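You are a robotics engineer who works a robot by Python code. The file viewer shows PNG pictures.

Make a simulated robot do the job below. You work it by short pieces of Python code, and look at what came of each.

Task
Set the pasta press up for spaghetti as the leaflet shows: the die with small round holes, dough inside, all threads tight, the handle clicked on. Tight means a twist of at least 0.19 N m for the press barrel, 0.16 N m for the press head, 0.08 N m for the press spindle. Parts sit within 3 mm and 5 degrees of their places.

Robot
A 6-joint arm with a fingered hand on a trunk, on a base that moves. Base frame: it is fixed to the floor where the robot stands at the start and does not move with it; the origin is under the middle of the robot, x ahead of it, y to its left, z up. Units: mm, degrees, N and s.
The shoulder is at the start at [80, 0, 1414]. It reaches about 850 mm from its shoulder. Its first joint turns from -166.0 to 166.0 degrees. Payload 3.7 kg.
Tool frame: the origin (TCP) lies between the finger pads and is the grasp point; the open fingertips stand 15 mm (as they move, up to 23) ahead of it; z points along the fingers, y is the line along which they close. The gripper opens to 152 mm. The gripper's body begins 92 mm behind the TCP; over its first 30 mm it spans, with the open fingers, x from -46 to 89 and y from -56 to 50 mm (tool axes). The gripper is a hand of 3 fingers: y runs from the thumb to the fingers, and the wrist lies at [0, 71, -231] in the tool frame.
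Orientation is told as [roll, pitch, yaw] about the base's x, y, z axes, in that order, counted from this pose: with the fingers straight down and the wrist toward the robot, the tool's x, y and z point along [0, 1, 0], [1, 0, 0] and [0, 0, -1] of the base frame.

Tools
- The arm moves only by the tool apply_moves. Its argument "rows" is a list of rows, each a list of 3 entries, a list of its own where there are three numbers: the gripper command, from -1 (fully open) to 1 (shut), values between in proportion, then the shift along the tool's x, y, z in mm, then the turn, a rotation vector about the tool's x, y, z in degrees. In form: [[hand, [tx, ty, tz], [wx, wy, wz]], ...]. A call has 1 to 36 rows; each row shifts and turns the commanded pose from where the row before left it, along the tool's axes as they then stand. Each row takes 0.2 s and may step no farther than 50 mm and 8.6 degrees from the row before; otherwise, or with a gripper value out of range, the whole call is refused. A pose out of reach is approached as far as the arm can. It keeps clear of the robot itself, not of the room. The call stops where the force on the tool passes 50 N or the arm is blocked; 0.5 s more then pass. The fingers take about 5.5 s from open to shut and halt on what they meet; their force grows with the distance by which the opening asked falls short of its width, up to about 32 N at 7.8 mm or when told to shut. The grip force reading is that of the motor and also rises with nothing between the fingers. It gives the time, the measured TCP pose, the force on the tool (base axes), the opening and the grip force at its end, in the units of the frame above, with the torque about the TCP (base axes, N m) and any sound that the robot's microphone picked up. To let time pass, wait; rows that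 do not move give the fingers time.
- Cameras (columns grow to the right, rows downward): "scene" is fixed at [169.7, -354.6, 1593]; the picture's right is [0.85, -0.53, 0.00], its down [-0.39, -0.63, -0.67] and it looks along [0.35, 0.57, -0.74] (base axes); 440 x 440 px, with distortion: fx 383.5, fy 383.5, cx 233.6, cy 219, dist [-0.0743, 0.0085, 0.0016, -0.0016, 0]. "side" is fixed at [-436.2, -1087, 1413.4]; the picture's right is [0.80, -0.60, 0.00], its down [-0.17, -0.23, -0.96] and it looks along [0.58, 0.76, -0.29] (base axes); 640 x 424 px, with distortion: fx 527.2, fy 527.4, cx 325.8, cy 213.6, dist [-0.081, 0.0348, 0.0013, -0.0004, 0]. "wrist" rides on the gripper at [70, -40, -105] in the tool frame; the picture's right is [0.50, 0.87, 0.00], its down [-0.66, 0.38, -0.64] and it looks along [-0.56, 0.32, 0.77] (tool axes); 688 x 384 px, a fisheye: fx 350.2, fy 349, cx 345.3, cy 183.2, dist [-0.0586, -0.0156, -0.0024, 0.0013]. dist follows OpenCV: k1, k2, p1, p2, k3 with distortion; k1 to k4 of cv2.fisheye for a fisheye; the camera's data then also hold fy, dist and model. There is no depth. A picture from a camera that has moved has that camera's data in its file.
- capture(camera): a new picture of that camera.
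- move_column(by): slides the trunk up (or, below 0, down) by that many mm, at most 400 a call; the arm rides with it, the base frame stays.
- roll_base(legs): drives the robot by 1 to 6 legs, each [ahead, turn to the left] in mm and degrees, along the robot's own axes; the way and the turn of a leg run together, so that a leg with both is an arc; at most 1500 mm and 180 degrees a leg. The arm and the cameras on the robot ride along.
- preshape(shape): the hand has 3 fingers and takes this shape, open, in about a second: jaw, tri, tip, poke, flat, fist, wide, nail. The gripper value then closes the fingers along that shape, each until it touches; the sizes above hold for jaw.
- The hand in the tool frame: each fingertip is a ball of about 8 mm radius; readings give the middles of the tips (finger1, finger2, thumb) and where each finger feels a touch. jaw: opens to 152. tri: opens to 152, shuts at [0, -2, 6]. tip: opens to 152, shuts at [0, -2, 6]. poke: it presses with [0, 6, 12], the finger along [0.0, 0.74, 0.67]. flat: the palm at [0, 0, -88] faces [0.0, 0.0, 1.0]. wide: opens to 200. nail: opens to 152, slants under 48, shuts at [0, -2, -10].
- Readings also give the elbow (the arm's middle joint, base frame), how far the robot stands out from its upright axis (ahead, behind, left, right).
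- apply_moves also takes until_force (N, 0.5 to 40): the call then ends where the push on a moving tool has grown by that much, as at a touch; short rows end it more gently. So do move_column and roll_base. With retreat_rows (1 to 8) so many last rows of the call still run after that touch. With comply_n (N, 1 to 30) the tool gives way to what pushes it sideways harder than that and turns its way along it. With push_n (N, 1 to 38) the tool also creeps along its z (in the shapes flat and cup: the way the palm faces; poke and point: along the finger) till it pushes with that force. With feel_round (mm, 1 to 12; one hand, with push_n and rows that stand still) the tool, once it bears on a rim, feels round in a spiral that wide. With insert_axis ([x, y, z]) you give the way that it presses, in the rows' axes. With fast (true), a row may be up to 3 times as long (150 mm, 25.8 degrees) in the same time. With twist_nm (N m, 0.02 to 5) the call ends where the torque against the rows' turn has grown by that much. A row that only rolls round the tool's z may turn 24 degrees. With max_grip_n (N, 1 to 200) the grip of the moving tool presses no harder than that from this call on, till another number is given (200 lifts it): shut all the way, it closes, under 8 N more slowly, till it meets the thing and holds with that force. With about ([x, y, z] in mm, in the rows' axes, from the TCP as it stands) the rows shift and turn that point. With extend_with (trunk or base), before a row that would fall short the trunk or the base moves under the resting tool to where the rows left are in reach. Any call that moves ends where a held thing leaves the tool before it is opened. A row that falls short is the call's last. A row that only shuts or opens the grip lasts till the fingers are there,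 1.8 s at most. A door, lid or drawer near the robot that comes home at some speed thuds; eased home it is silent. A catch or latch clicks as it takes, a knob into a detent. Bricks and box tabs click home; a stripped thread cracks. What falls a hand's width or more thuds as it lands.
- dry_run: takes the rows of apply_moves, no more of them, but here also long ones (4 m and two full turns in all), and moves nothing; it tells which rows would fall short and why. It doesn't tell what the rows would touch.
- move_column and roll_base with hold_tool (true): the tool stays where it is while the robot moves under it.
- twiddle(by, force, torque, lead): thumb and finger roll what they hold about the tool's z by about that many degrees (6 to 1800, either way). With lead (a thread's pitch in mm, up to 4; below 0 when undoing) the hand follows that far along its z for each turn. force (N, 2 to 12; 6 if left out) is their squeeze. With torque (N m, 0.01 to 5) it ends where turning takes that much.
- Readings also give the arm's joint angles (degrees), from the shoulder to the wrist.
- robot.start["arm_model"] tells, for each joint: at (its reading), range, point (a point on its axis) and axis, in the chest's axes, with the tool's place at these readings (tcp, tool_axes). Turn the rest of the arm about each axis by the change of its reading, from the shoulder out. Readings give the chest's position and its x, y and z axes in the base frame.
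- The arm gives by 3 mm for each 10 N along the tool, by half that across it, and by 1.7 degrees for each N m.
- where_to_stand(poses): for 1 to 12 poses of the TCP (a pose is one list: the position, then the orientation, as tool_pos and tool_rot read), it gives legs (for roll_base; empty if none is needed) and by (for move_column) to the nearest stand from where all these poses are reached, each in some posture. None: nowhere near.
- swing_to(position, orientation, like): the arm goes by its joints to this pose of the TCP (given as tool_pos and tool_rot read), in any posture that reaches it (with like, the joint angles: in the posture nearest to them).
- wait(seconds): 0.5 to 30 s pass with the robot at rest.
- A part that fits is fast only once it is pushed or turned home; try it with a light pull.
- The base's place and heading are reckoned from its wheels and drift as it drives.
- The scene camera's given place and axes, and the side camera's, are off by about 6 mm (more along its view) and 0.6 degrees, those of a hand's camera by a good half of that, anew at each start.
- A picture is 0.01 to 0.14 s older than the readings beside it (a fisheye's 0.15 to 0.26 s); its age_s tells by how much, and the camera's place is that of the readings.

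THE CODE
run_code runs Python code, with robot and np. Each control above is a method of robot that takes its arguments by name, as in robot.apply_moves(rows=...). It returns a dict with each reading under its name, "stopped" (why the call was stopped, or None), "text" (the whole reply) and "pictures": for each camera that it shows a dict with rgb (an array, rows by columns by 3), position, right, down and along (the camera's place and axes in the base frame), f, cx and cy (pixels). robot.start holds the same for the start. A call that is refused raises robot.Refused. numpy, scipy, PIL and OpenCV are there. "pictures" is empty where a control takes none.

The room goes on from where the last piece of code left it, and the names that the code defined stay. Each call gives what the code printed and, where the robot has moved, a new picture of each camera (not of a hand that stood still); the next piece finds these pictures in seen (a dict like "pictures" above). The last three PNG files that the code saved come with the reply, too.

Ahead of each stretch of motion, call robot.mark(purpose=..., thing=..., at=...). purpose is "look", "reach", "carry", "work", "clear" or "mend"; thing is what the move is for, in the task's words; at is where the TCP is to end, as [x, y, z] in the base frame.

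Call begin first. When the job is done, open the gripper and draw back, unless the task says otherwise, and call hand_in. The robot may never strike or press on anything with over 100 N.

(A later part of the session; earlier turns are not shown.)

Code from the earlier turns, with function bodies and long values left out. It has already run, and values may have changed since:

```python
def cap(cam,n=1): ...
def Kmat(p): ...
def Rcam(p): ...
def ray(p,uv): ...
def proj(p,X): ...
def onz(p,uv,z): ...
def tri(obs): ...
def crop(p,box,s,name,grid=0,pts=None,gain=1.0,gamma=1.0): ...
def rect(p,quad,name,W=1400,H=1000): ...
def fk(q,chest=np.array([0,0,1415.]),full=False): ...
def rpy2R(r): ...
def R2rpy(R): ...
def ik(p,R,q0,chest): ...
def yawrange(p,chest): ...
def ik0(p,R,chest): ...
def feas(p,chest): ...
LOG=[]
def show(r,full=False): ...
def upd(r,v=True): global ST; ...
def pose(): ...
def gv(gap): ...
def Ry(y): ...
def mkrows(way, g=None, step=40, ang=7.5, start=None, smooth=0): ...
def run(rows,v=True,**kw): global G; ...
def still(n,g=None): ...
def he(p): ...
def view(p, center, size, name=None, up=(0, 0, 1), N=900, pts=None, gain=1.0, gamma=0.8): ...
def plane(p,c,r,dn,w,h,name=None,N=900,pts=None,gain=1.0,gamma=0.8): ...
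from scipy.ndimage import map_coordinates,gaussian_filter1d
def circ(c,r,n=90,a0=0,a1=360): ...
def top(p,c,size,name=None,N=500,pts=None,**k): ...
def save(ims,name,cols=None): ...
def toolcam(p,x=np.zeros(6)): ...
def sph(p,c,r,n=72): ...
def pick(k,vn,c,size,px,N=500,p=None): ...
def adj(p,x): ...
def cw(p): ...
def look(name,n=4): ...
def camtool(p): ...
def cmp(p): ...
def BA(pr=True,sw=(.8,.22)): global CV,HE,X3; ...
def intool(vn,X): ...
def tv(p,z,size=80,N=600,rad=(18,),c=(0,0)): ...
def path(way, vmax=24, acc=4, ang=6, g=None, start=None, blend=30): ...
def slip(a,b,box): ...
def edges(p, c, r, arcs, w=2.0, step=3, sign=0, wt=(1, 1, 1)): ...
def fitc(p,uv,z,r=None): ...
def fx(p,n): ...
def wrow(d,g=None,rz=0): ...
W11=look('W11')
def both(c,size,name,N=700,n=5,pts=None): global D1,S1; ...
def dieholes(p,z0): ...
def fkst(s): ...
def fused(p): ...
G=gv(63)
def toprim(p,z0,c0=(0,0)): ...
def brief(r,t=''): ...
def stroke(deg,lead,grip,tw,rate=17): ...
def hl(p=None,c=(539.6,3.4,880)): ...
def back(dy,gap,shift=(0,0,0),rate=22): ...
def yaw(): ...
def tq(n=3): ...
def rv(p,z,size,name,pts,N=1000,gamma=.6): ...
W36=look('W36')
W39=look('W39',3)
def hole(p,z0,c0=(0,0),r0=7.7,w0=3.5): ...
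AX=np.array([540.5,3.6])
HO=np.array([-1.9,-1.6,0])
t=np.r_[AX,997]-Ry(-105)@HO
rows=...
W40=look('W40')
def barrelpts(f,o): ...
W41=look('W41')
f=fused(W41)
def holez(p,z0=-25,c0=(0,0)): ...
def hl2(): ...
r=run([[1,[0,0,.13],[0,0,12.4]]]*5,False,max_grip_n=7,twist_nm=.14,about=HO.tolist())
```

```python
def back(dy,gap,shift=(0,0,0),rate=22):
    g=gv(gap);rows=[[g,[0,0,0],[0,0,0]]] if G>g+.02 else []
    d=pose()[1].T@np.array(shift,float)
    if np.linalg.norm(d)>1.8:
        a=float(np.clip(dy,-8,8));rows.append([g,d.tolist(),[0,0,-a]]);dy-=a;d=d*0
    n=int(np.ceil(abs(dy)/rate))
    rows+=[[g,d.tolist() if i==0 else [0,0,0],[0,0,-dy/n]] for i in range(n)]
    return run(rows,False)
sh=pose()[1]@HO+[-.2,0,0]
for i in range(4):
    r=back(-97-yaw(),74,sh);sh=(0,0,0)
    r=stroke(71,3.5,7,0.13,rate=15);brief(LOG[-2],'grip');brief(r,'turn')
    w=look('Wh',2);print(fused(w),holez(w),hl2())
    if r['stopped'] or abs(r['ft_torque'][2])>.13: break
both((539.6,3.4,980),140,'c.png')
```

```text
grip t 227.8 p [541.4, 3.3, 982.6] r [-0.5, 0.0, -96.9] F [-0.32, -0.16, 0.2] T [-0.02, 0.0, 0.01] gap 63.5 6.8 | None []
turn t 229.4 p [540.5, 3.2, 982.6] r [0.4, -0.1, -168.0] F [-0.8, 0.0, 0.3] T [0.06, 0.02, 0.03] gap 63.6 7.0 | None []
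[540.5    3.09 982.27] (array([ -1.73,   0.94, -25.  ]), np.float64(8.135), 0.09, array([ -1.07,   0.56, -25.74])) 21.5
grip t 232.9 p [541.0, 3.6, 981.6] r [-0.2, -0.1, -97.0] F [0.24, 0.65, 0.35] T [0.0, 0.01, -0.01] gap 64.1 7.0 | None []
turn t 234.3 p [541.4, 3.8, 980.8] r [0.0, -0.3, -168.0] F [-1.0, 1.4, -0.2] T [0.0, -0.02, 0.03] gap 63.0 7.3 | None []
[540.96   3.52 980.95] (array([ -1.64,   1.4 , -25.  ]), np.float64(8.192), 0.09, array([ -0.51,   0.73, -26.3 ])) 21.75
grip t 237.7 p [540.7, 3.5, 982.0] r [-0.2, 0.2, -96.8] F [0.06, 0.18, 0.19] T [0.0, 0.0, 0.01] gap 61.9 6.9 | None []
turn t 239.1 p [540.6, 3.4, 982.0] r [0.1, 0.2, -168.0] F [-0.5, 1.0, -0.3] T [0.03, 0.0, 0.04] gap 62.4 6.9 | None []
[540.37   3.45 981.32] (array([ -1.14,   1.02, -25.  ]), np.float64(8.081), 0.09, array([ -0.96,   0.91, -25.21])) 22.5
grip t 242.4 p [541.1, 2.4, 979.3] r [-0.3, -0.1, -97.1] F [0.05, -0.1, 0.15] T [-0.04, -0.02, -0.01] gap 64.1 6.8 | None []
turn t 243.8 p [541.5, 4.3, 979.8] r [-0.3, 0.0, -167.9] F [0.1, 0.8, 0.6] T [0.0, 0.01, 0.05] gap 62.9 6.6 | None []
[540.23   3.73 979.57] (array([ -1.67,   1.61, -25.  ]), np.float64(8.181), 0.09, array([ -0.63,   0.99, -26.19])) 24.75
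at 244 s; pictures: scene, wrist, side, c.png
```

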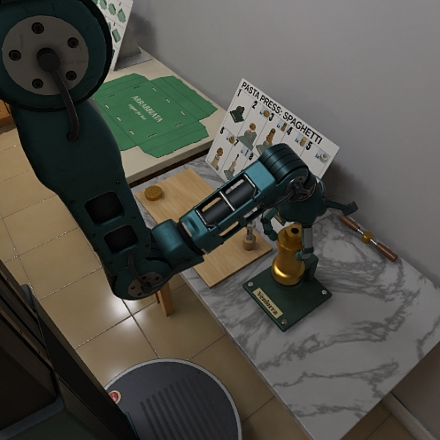

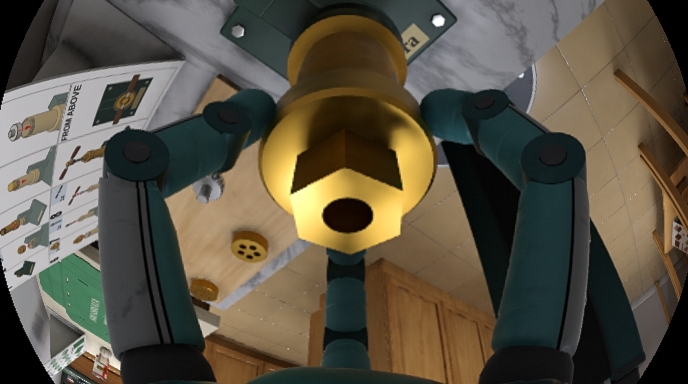

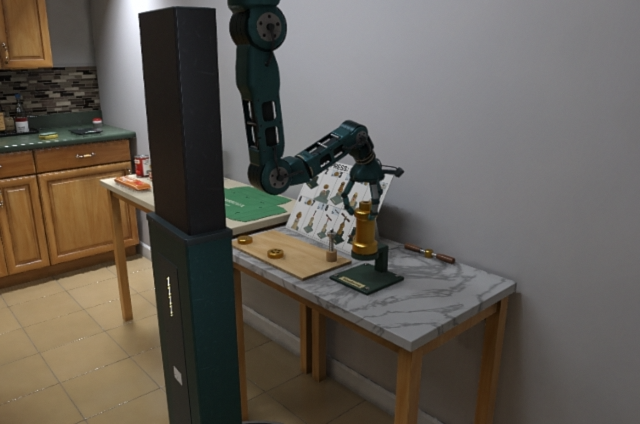

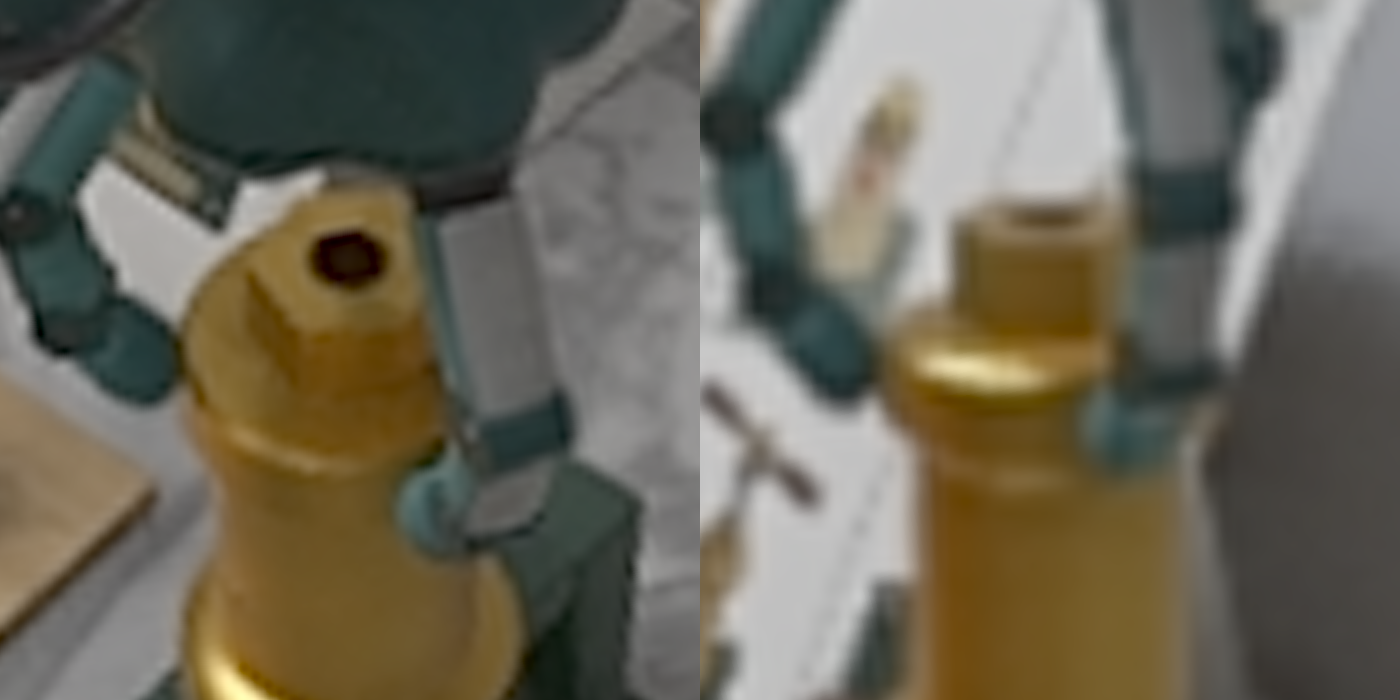

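```python
for i in range(12):
    r=back(-95-yaw(),72)
    r=stroke(73,3.5,7,0.13,rate=13);brief(r,'turn')
    w=look('Wh',2);print(fused(w),holez(w)[3],hl2())
    if r['stopped'] or abs(r['ft_torque'][2])>.13: break
print(r['text'])
both((539.6,3.4,980),140,'c.png')
```

```text
turn t 248.5 p [541.0, 3.4, 978.5] r [0.0, 0.0, -168.0] F [0.5, 0.4, -1.3] T [0.02, -0.01, 0.04] gap 63.1 6.5 | None []
[540.83   3.19 978.6 ] [ -0.98   1.16 -26.29] 24.75
turn t 253.3 p [540.9, 3.2, 979.2] r [0.3, 0.1, -168.1] F [2.8, 0.1, 0.8] T [0.03, -0.03, 0.05] gap 63.1 6.9 | None []
[540.98   3.54 978.91] [ -1.04   1.21 -26.04] 25.0
turn t 258.1 p [540.0, 4.7, 978.4] r [0.3, -0.1, -168.0] F [0.7, 0.5, -0.7] T [0.01, 0.05, 0.03] gap 62.6 7.2 | None []
[540.19   3.85 978.21] [ -1.07   1.19 -25.53] 25.25
turn t 263.2 p [541.1, 3.7, 978.3] r [0.0, -0.2, -168.1] F [0.1, 0.3, 0.1] T [0.05, 0.02, 0.04] gap 62.8 7.1 | None []
[541.27   3.19 977.86] [ -0.95   1.31 -25.81] 27.5
turn t 268.3 p [541.0, 2.9, 977.6] r [-0.2, 0.0, -168.1] F [-0.2, 0.8, -0.4] T [0.03, 0.0, 0.06] gap 62.9 6.8 | None []
[540.53   3.12 977.02] [ -0.75   0.35 -26.75] 27.75
turn t 273.6 p [539.8, 3.5, 976.0] r [0.3, -0.1, -167.9] F [-0.6, 0.3, 0.0] T [0.03, -0.02, 0.03] gap 63.4 7.2 | None []
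[539.96   3.62 976.31] [ -0.48   0.47 -26.33] 27.75
turn t 278.5 p [540.2, 3.3, 978.1] r [0.0, -0.3, -168.2] F [0.0, 0.9, -0.4] T [-0.05, 0.0, 0.04] gap 62.2 7.4 | None []
[540.47   3.29 976.6 ] [ -0.79   0.62 -25.34] 27.75
turn t 283.6 p [540.2, 2.4, 975.6] r [0.1, 0.0, -168.0] F [-1.4, -0.8, 0.0] T [-0.01, 0.04, -0.02] gap 62.9 6.7 | None []
[540.45   2.79 975.21] [ -1.14   0.61 -25.82] 28.0
turn t 288.3 p [541.1, 3.5, 974.5] r [-0.2, 0.0, -168.1] F [-0.7, -0.2, 0.3] T [0.04, 0.02, -0.01] gap 63.3 6.8 | None []
[540.48   3.22 975.03] [ -1.27   0.84 -25.75] 28.25
turn t 293.6 p [540.8, 1.3, 975.1] r [-0.2, -0.2, -165.2] F [-0.8, 0.7, 0.4] T [0.02, 0.05, -0.27] gap 63.4 7.7 | stopped in row 6: the torque grew by the amount asked; the commanded pose is now the measured one []
[540.67   2.11 974.35] [ -1.73   0.41 -25.41] 30.75
clock: 293.6
tool_pos: [540.8, 1.3, 975.1]
tool_rot: [-0.2, -0.2, -165.2]
ft_force: [-0.8, 0.7, 0.4]
ft_torque: [0.02, 0.05, -0.27]
finger_gap: 63.4
finger_force: 7.7
shape: tip
fingertips: [[33.8, 19.1, 6.4], [-34.7, 19.2, 5.9], [0.0, -39.4, 6.3]]
touch: [[28.0, 16.0, 5.7], [-30.9, 16.8, 5.9], [-1.6, -33.8, 5.2]]
joint angles: [3.9, -2.4, 0.0, 116.1, 12.1, -75.7, 162.8]
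elbow: [219.5, -2.0, 1130.6]
joints allow a turn about the tool's z of: [0.0, -70.0]
trunk travel left (down, up): [-835.0, 5.0]
robot x, y, heading: [116.0, 2.0, 0.5]
stands out: [502.0, 268.0, 304.0, 304.0]
chest position: [119.4, 1.4, 1474.8]
chest axes: [[1.0, 0.0075, -0.0001], [-0.0075, 1.0, -0.0001], [0.0001, 0.0001, 1.0]]
stopped in row 6: the torque grew by the amount asked; the commanded pose is now the measured one
at 294 s; pictures: scene, wrist, side, c.png
```

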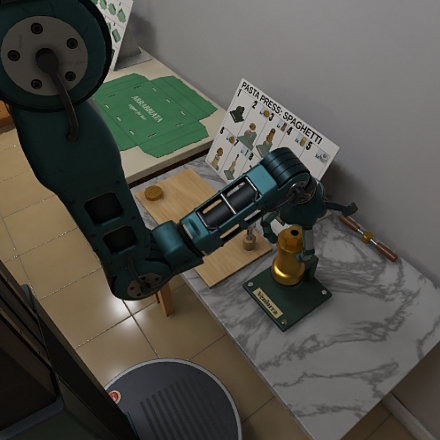

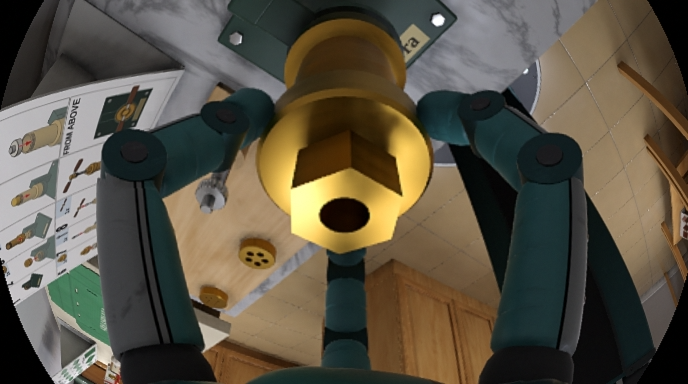

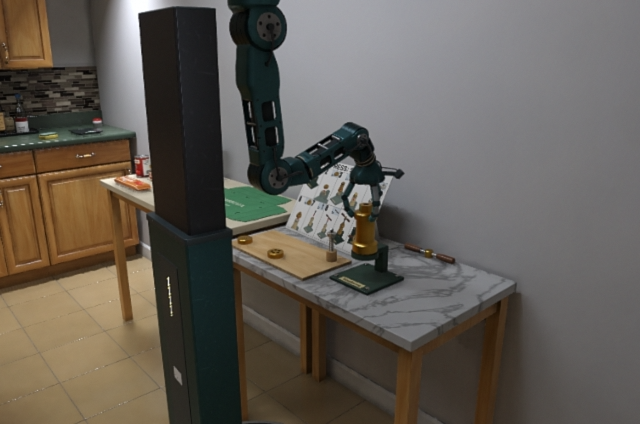

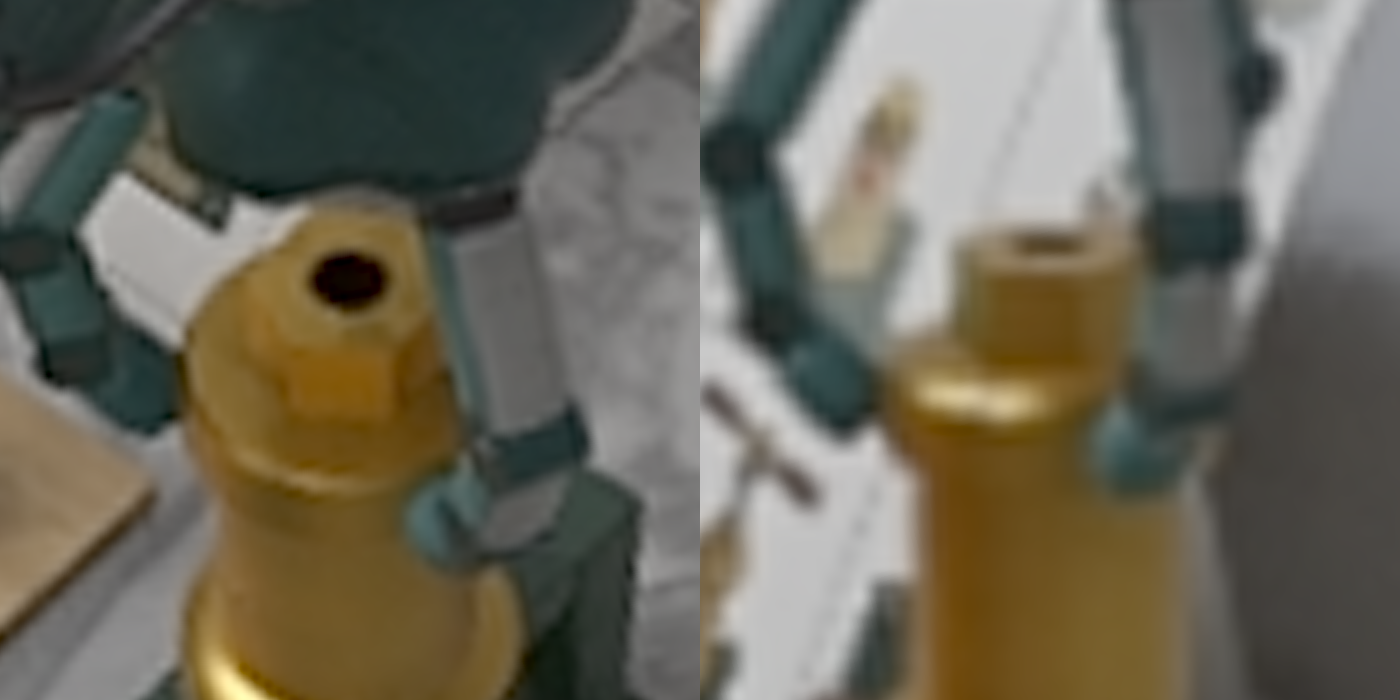

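```python
for d in(2.8,.8,.8,.8,.8):
    r=run([[1,[0,0,0],[0,0,d]]],False);brief(r)
    if r['ft_torque'][2]>.23: break
print(tq(2))
```

```text
t 294.3 p [540.6, 1.4, 975.3] r [0.0, -0.2, -167.5] F [0.1, -1.4, 0.8] T [-0.04, 0.03, 0.24] gap 63.4 7.0 | None []
(0.21, [0.24, 0.2, 0.19])
at 295 s; pictures: scene, wrist, side
```

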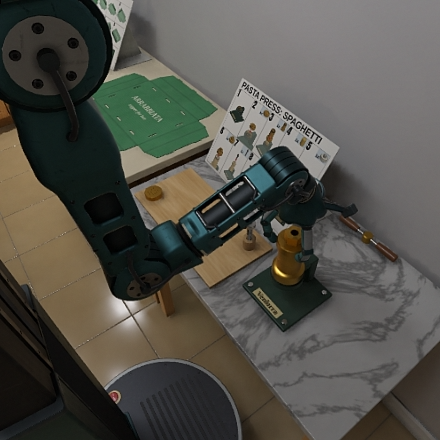

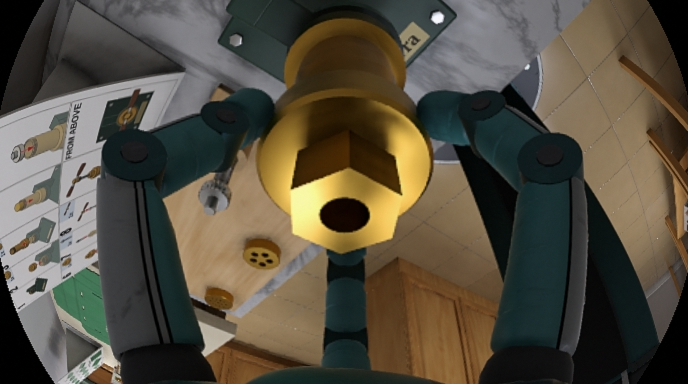

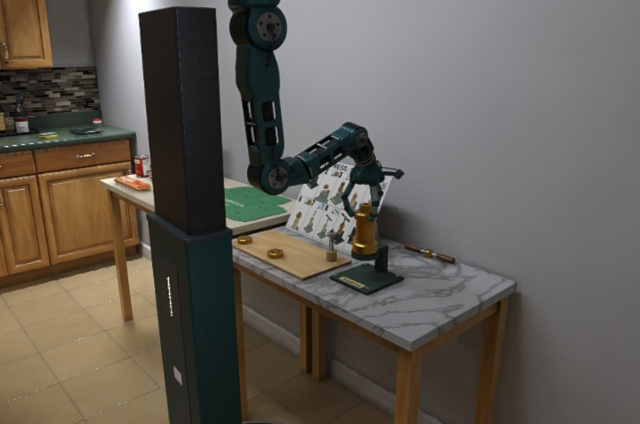

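```python
r=run([[1,[0,0,0],[0,0,.5]]],False);brief(r);print(tq(1))
robot.mark(purpose='clear',thing='press head',at=[540,4,1030])
r=run(still(1,gv(76)),False);brief(r)
W42=look('W42');f=fused(W42);print(f,holez(W42))
c=X3['spTop']
P=np.vstack([circ((c[0],c[1],z),r_,40) for z,r_ in[(882,5),(866,14),(855,14),(810,7),(810,19),(773,19)]])
save([view(p,(c[0],c[1],830),130,N=640,pts=P) for p in(CV['W9'],cw(W11),CV['W2'])],'a.png')
view(CV['D'],(c[0],c[1],830),130,'b.png',N=640,pts=P)
```

```text
t 296.0 p [540.6, 1.4, 975.2] r [0.0, -0.2, -167.6] F [-0.1, -0.4, 0.1] T [0.01, 0.06, 0.24] gap 63.3 6.6 | None []
(0.245, [0.24, 0.25])
 t 297.7 p [540.7, 1.5, 975.3] r [-0.1, -0.2, -167.9] F [0.01, -0.04, -0.32] T [0.01, 0.01, -0.02] gap 75.5 0.1 | None []
[540.22   1.87 974.97] (array([ -2.03,   0.75, -25.  ]), np.float64(8.085), 0.01, array([ -1.81,   0.62, -25.25]))
at 298 s; pictures: scene, wrist, side, a.png, b.png
```

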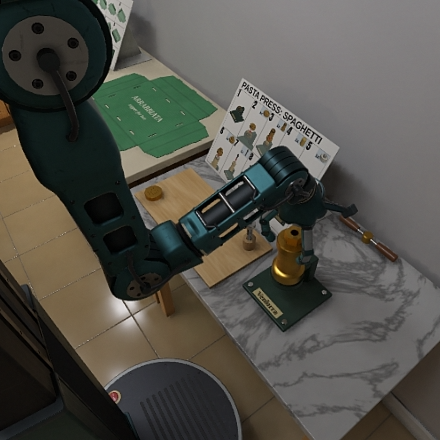

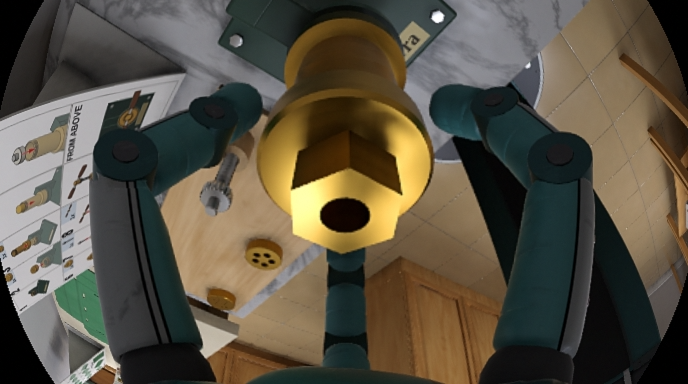

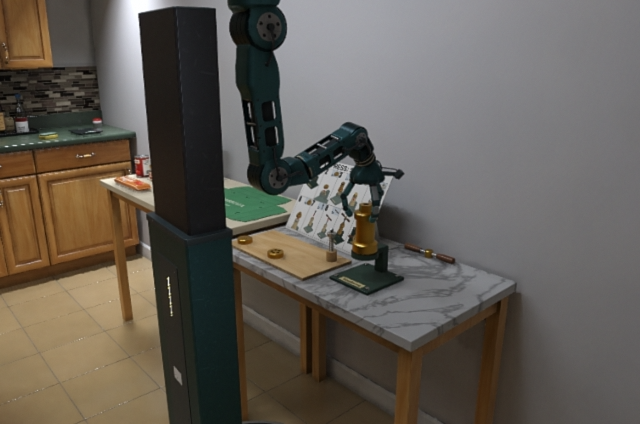

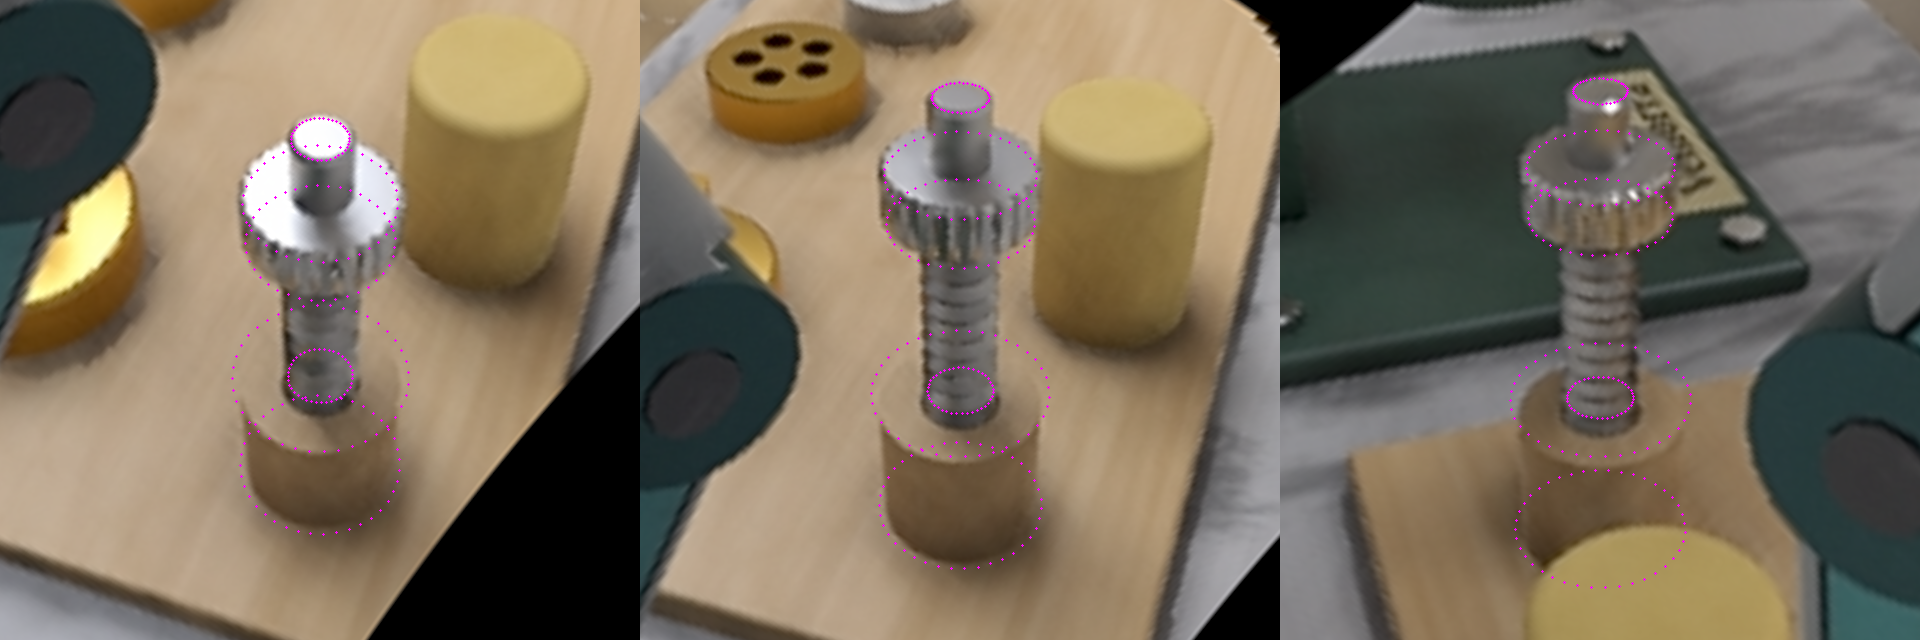

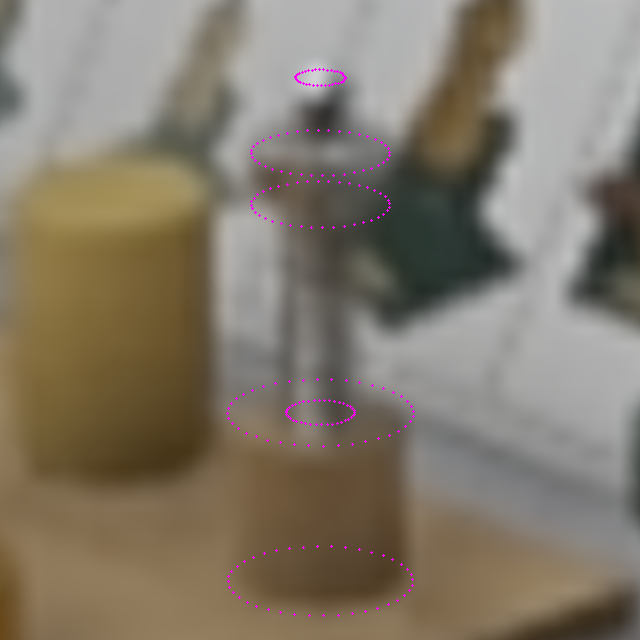

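```python
robot.mark(purpose='reach',thing='press spindle',at=[543.7,169.7,868])
rows=path([((540,4,1035),Ry(-158)),((543,150,1020),Ry(-132)),((543.7,169.7,940),Ry(-125)),((543.7,169.7,893),None)],vmax=30,acc=7,blend=18,g=gv(46),start=(f,pose()[1]))
for i in range(4): rows[i][0]=G
print(len(rows),robot.dry_run(rows=rows+[[G,[0,0,26],[0,0,0]]])['text'])
r=run(rows,False);brief(r)
W43=look('W43');cmp(W43);f=fused(W43);print(f)
P=np.vstack([circ((c[0],c[1],z),r_,60) for z,r_ in[(882.5,5.3),(868,14.5),(806,17.5),(773,17.5)]])
top(cw(W43),(c[0]+10,c[1],868),80,'a.png',N=900,pts=P,gamma=1)
```

```text
15 every row is in reach
fingertips at the last pose, as now bent (base frame): [[564.0, 129.0, 860.0], [498.0, 175.0, 860.0], [571.0, 208.0, 860.0]]
 t 301.2 p [542.9, 168.9, 891.2] r [-0.3, -0.2, -125.4] F [-0.2, -0.4, 0.5] T [0.0, 0.0, -0.07] gap 45.9 0.1 | None []
read [542.9 168.9 891.2] [-0.3, -0.2, -125.4] cam [544.49 169.9  891.74] [  -0.15   -0.08 -125.38] fk [540.96 170.91 891.83] [  -0.25   -0.14 -125.4 ]
[543.87 169.25 891.22]
at 301 s; pictures: scene, wrist, side, a.png
```

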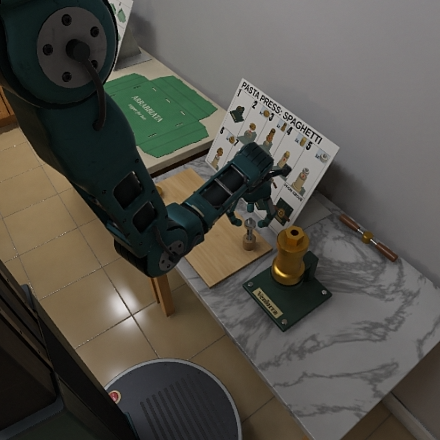

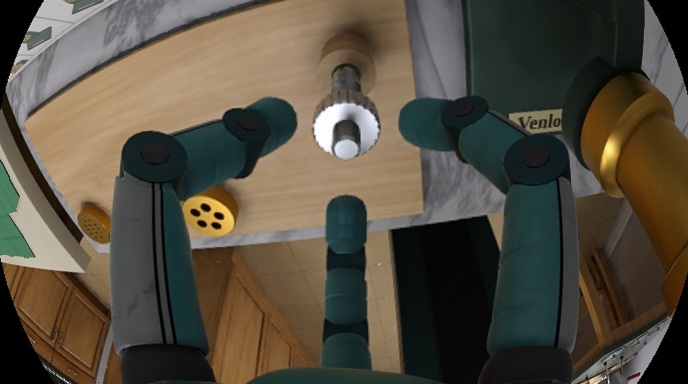

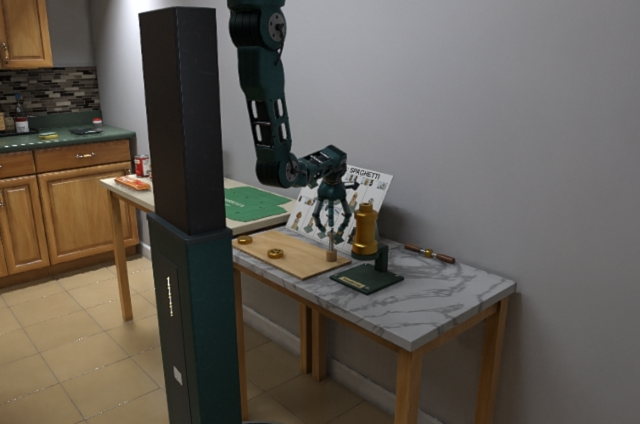

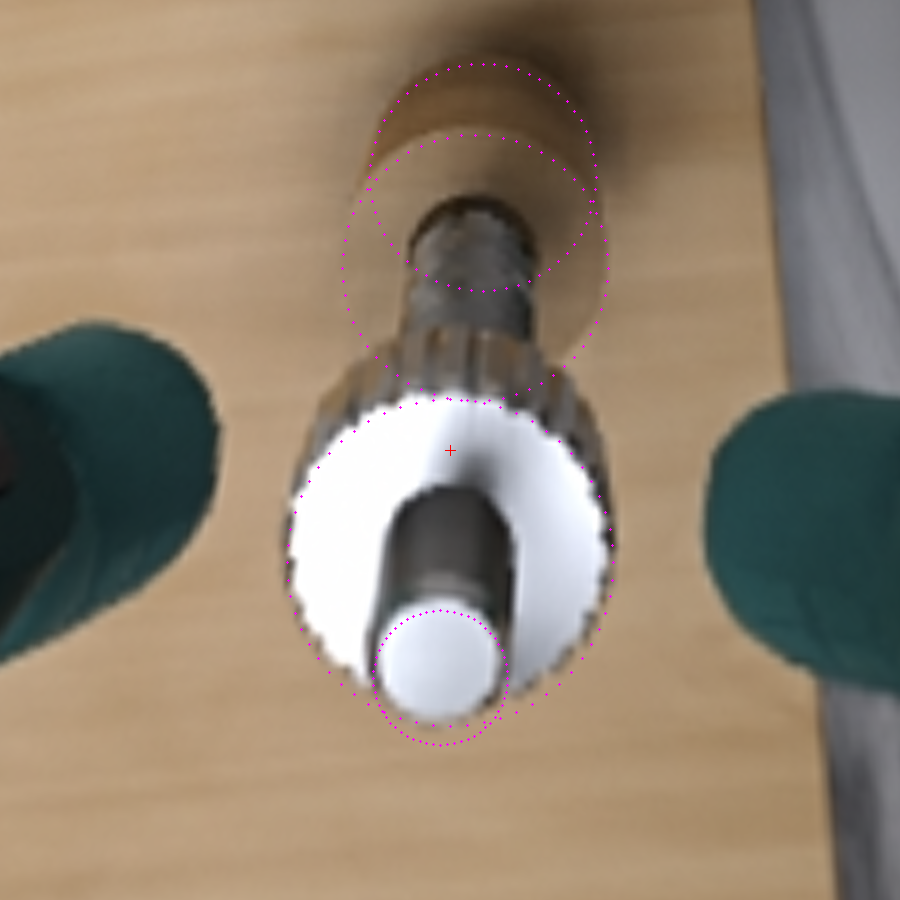

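```python
g=gv(40)
r=run([wrow((.3,0,-8),g),wrow((0,0,-9),g),wrow((0,0,-6.5),g)],False);brief(r)
W44=look('W44',2)
r=run(still(5,1),max_grip_n=20)
W45=look('W45',2)
robot.mark(purpose='carry',thing='press spindle',at=[540.5,3.6,1080])
r=run([[1,[0,0,-d],[0,0,0]] for d in(2,3,4,3)]+still(2))
W46=look('W46',3);print(fused(W44),fused(W45),fused(W46))
save([tv(p,0,70,N=600,rad=(14.5,6)) for p in(W44,W45,W46)],'a.png')
```

```text
t 302.2 p [545.4, 170.8, 867.7] r [-0.3, -0.1, -125.4] F [-0.1, 0.0, -0.5] T [0.01, 0.01, 0.01] gap 39.6 0.0 | None []
{'stopped': None, 'clock': 304.2, 'tool_pos': [545.1, 170.7, 867.2], 'tool_rot': [-0.3, -0.2, -125.4], 'ft_force': [-0.7, -0.5, 0.1], 'mean force': [0.1, 0.0, 0.05], 'ft_torque': [0.01, -0.05, -0.01], 'finger_gap': 25.4, 'finger_force': 14.1, 'fingertips': [[19.5, 11.3, 5.8], [-16.7, 10.3, 5.4], [-0.6, -18.5, 6.0]], 'touch': [[15.0, 7.8, 6.1], [-11.8, 6.1, 5.0], [0.2, -13.8, 5.9]], 'joint angles': [-19.7, 5.0, 0.0, 84.1, 25.7, -57.4, 137.8], "joints allow a turn about the tool's z of": [20.0, -320.0], 'trunk travel left (down, up)': [-835.0, 5.0]}
{'stopped': None, 'clock': 305.9, 'tool_pos': [545.8, 169.9, 881.2], 'tool_rot': [-0.3, -0.2, -125.4], 'ft_force': [-0.4, -0.8, -2.1], 'mean force': [0.01, 0.23, -1.92], 'ft_torque': [-0.02, -0.01, 0.0], 'finger_gap': 25.2, 'finger_force': 20.0, 'fingertips': [[19.5, 11.3, 5.8], [-17.0, 10.7, 4.7], [-0.6, -18.5, 6.0]], 'touch': [[15.0, 8.1, 6.4], [-12.5, 7.1, 4.5], [0.7, -13.8, 6.0]], 'joint angles': [-19.7, 4.7, 0.0, 87.5, 24.8, -60.2, 139.4], "joints allow a turn about the tool's z of": [20.0, -120.0], 'trunk travel left (down, up)': [-835.0, 5.0]}
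[545.22 170.86 867.73] [545.02 170.78 867.4 ] [544.73 170.66 881.77]
at 306 s; pictures: scene, wrist, side, a.png
```

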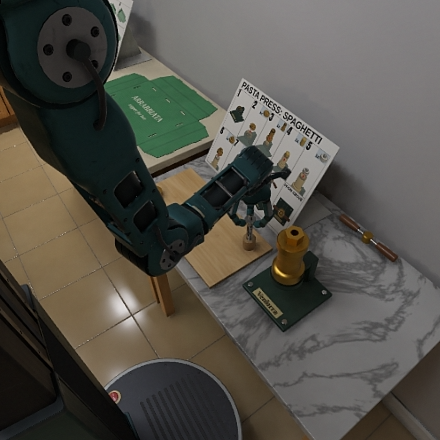

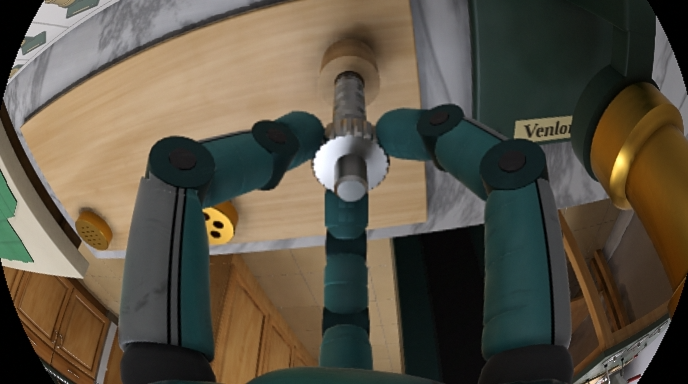

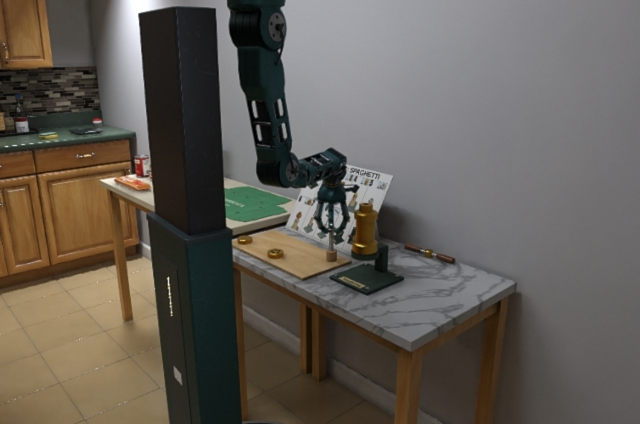

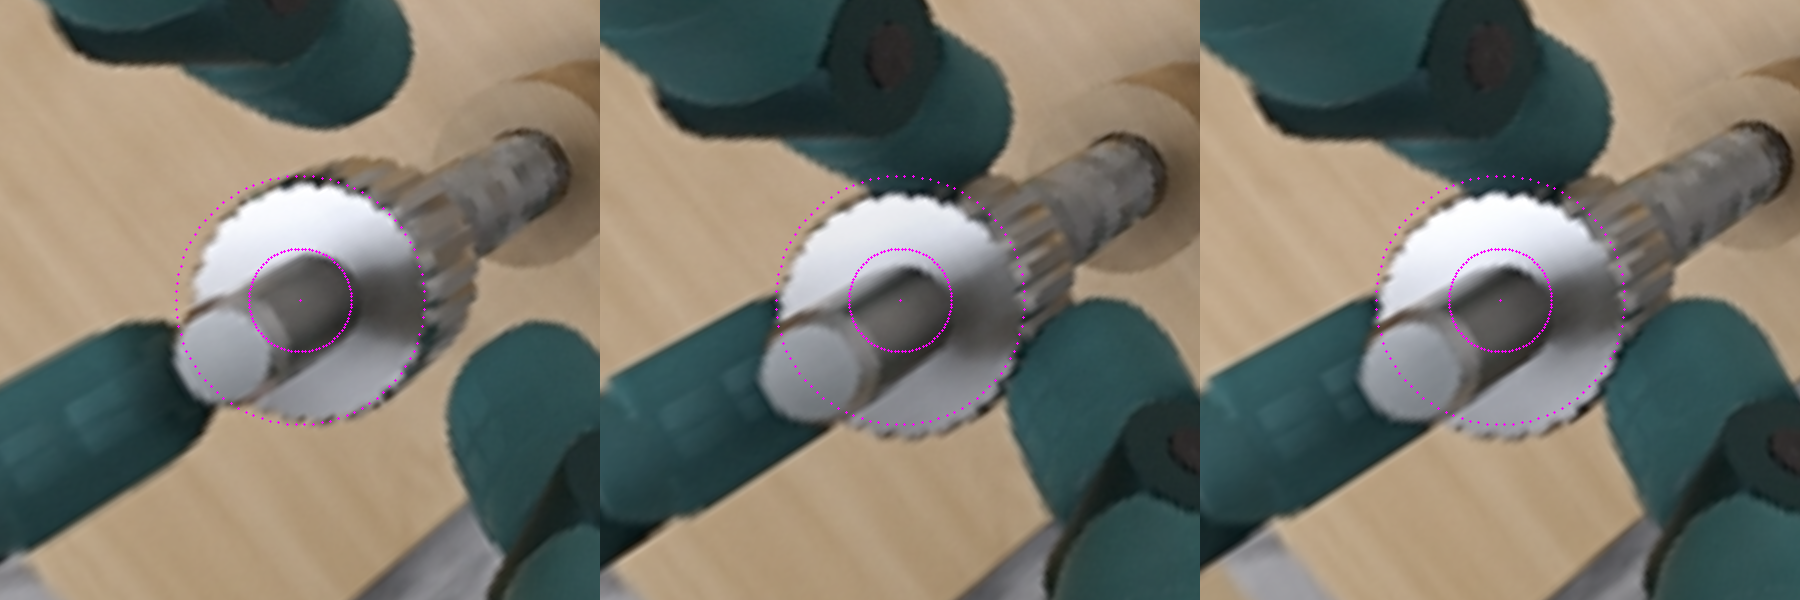

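```python
f=fused(W46)
rows=path([((f[0],f[1],975),Ry(-128)),((542,70,1108),Ry(-146)),((540.6,3.6,1110),Ry(-148)),((540.6,3.6,1103),None)],vmax=22,acc=4,blend=16,start=(f,pose()[1]))
print(len(rows),robot.dry_run(rows=rows)['text'])
r=run(rows,False);brief(r);print(r['joint angles'],r['trunk travel left (down, up)'])
W47=look('W47');f=fused(W47);cmp(W47);print(f)
zt=f[2]-1000.4
rv(W47,zt,130,'b.png',np.vstack([circ((0,0,z),r_,50) for z,r_ in[(0,14.2),(93,7.7),(zt,8)]]),gamma=.8)
crop(W47,(270,0,430,210),5,'a.png',gamma=.8)
both((540.3,3.6,1050),170,'c.png',N=850,n=8)
```

```text
20 every row is in reach
fingertips at the last pose, as now bent (base frame): [[541.0, -18.0, 1096.0], [523.0, 13.0, 1096.0], [557.0, 14.0, 1096.0]]
 t 310.4 p [540.7, 4.0, 1100.3] r [0.1, 0.1, -147.7] F [0.0, 0.8, -1.5] T [0.02, 0.02, 0.02] gap 26.0 20.2 | None []
[7.4, 10.5, 0.0, 132.0, 25.2, -107.7, 156.1] [-835.0, 5.0]
read [ 540.7    4.  1100.3] [0.1, 0.1, -147.7] cam [ 541.08    5.74 1101.17] [   0.12    0.12 -147.77] fk [ 537.52    5.61 1101.5 ] [   0.06    0.01 -147.75]
[ 540.86    4.47 1100.62]
at 310 s; pictures: scene, wrist, side, b.png, a.png, c.png
```

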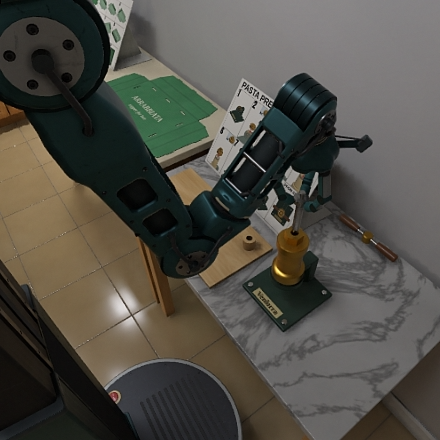

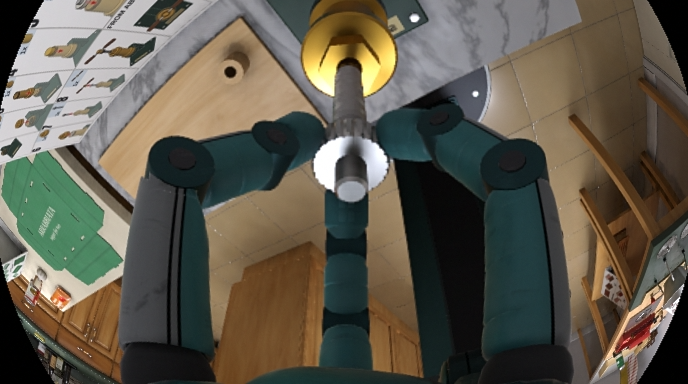

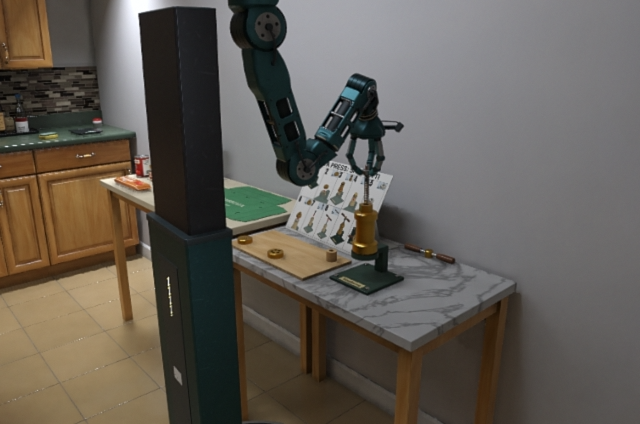

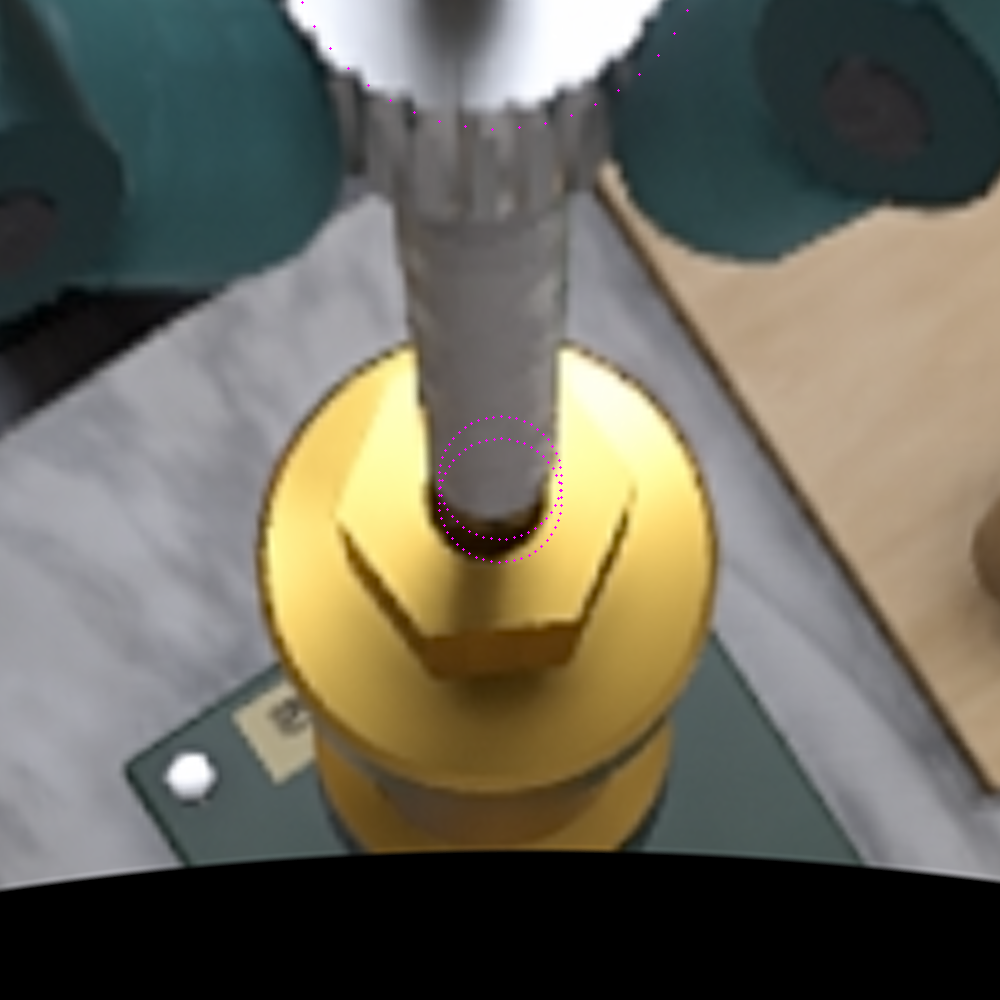

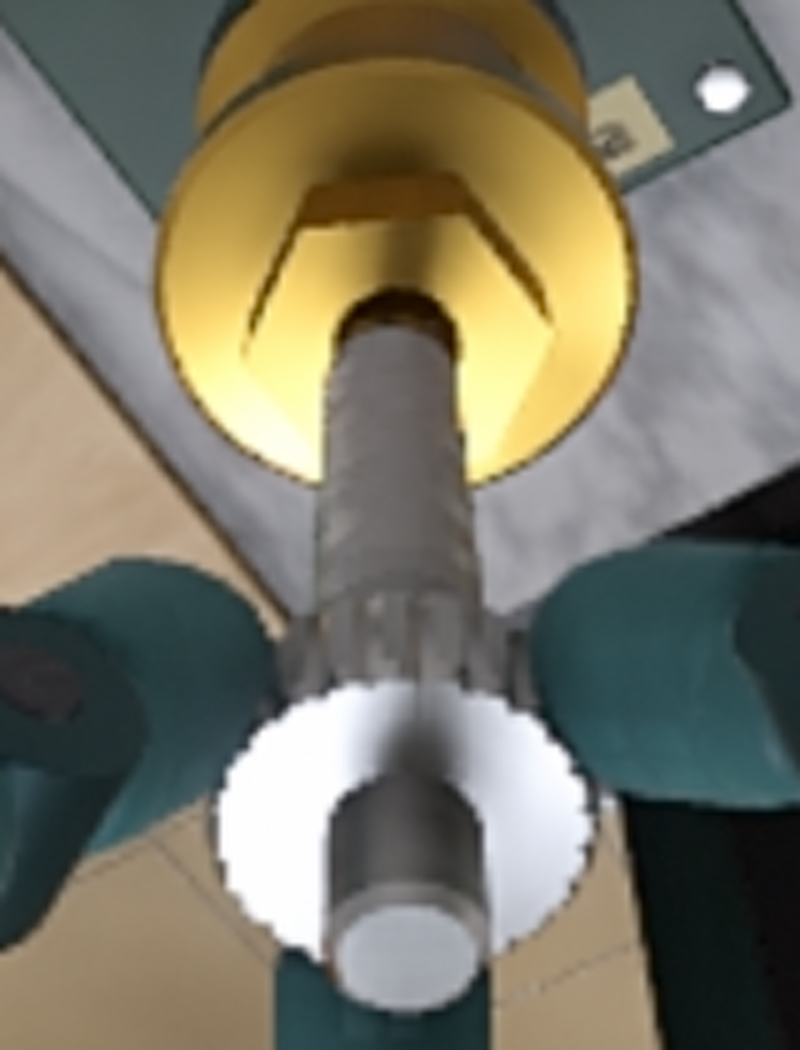

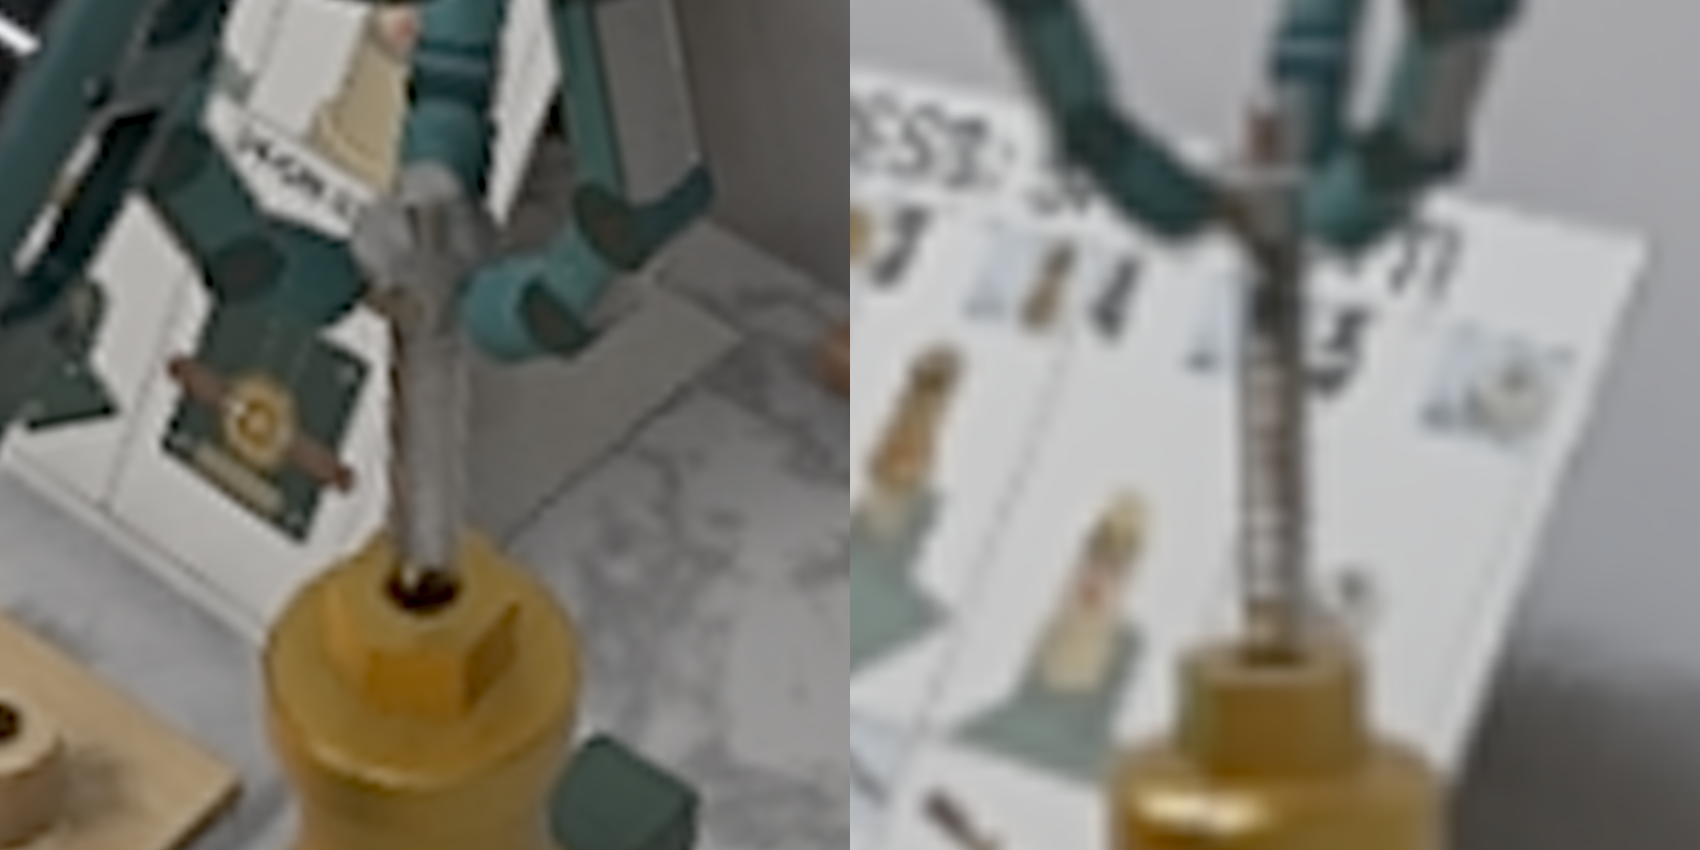

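```python
r=run([wrow((-1.3,-.2,-2))]+[wrow((0,0,-2))]*19,False,until_force=3.5);print(r['text'])
W48=look('W48');f=fused(W48);print(f)
zt=f[2]-1000.4
rv(W48,zt,130,'b.png',np.vstack([circ((0,0,z),r_,50) for z,r_ in[(0,14.2),(zt,8)]]),gamma=.8)
both((540.3,3.6,1050),170,'c.png',N=850,n=8)
```

```text
clock: 312.7
tool_pos: [542.1, 3.3, 1086.1]
tool_rot: [0.1, 0.1, -147.7]
ft_force: [1.0, 1.6, -1.8]
ft_torque: [0.01, -0.02, 0.0]
finger_gap: 25.9
finger_force: 19.9
shape: tip
fingertips: [[18.0, 11.2, 5.7], [-17.0, 10.7, 4.7], [0.0, -18.7, 5.3]]
touch: [[13.9, 8.1, 5.5], [-12.5, 7.7, 4.8], [1.0, -13.6, 4.9]]
joint angles: [7.4, 8.6, 0.0, 130.6, 24.9, -104.6, 154.6]
elbow: [284.1, -8.5, 1144.8]
joints allow a turn about the tool's z of: [20.0, -20.0]
trunk travel left (down, up): [-835.0, 5.0]
robot x, y, heading: [116.0, 2.0, 0.5]
stands out: [520.0, 268.0, 304.0, 304.0]
chest position: [119.0, 0.0, 1473.4]
chest axes: [[1.0, 0.0078, -0.0004], [-0.0078, 1.0, -0.0004], [0.0004, 0.0004, 1.0]]
stopped in row 9: the force on the tool changed by as much as was asked; the commanded pose now lies on the row's line, as far along as the tool got
[ 541.1     4.25 1086.5 ]
at 313 s; pictures: scene, wrist, side, b.png, c.png
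```

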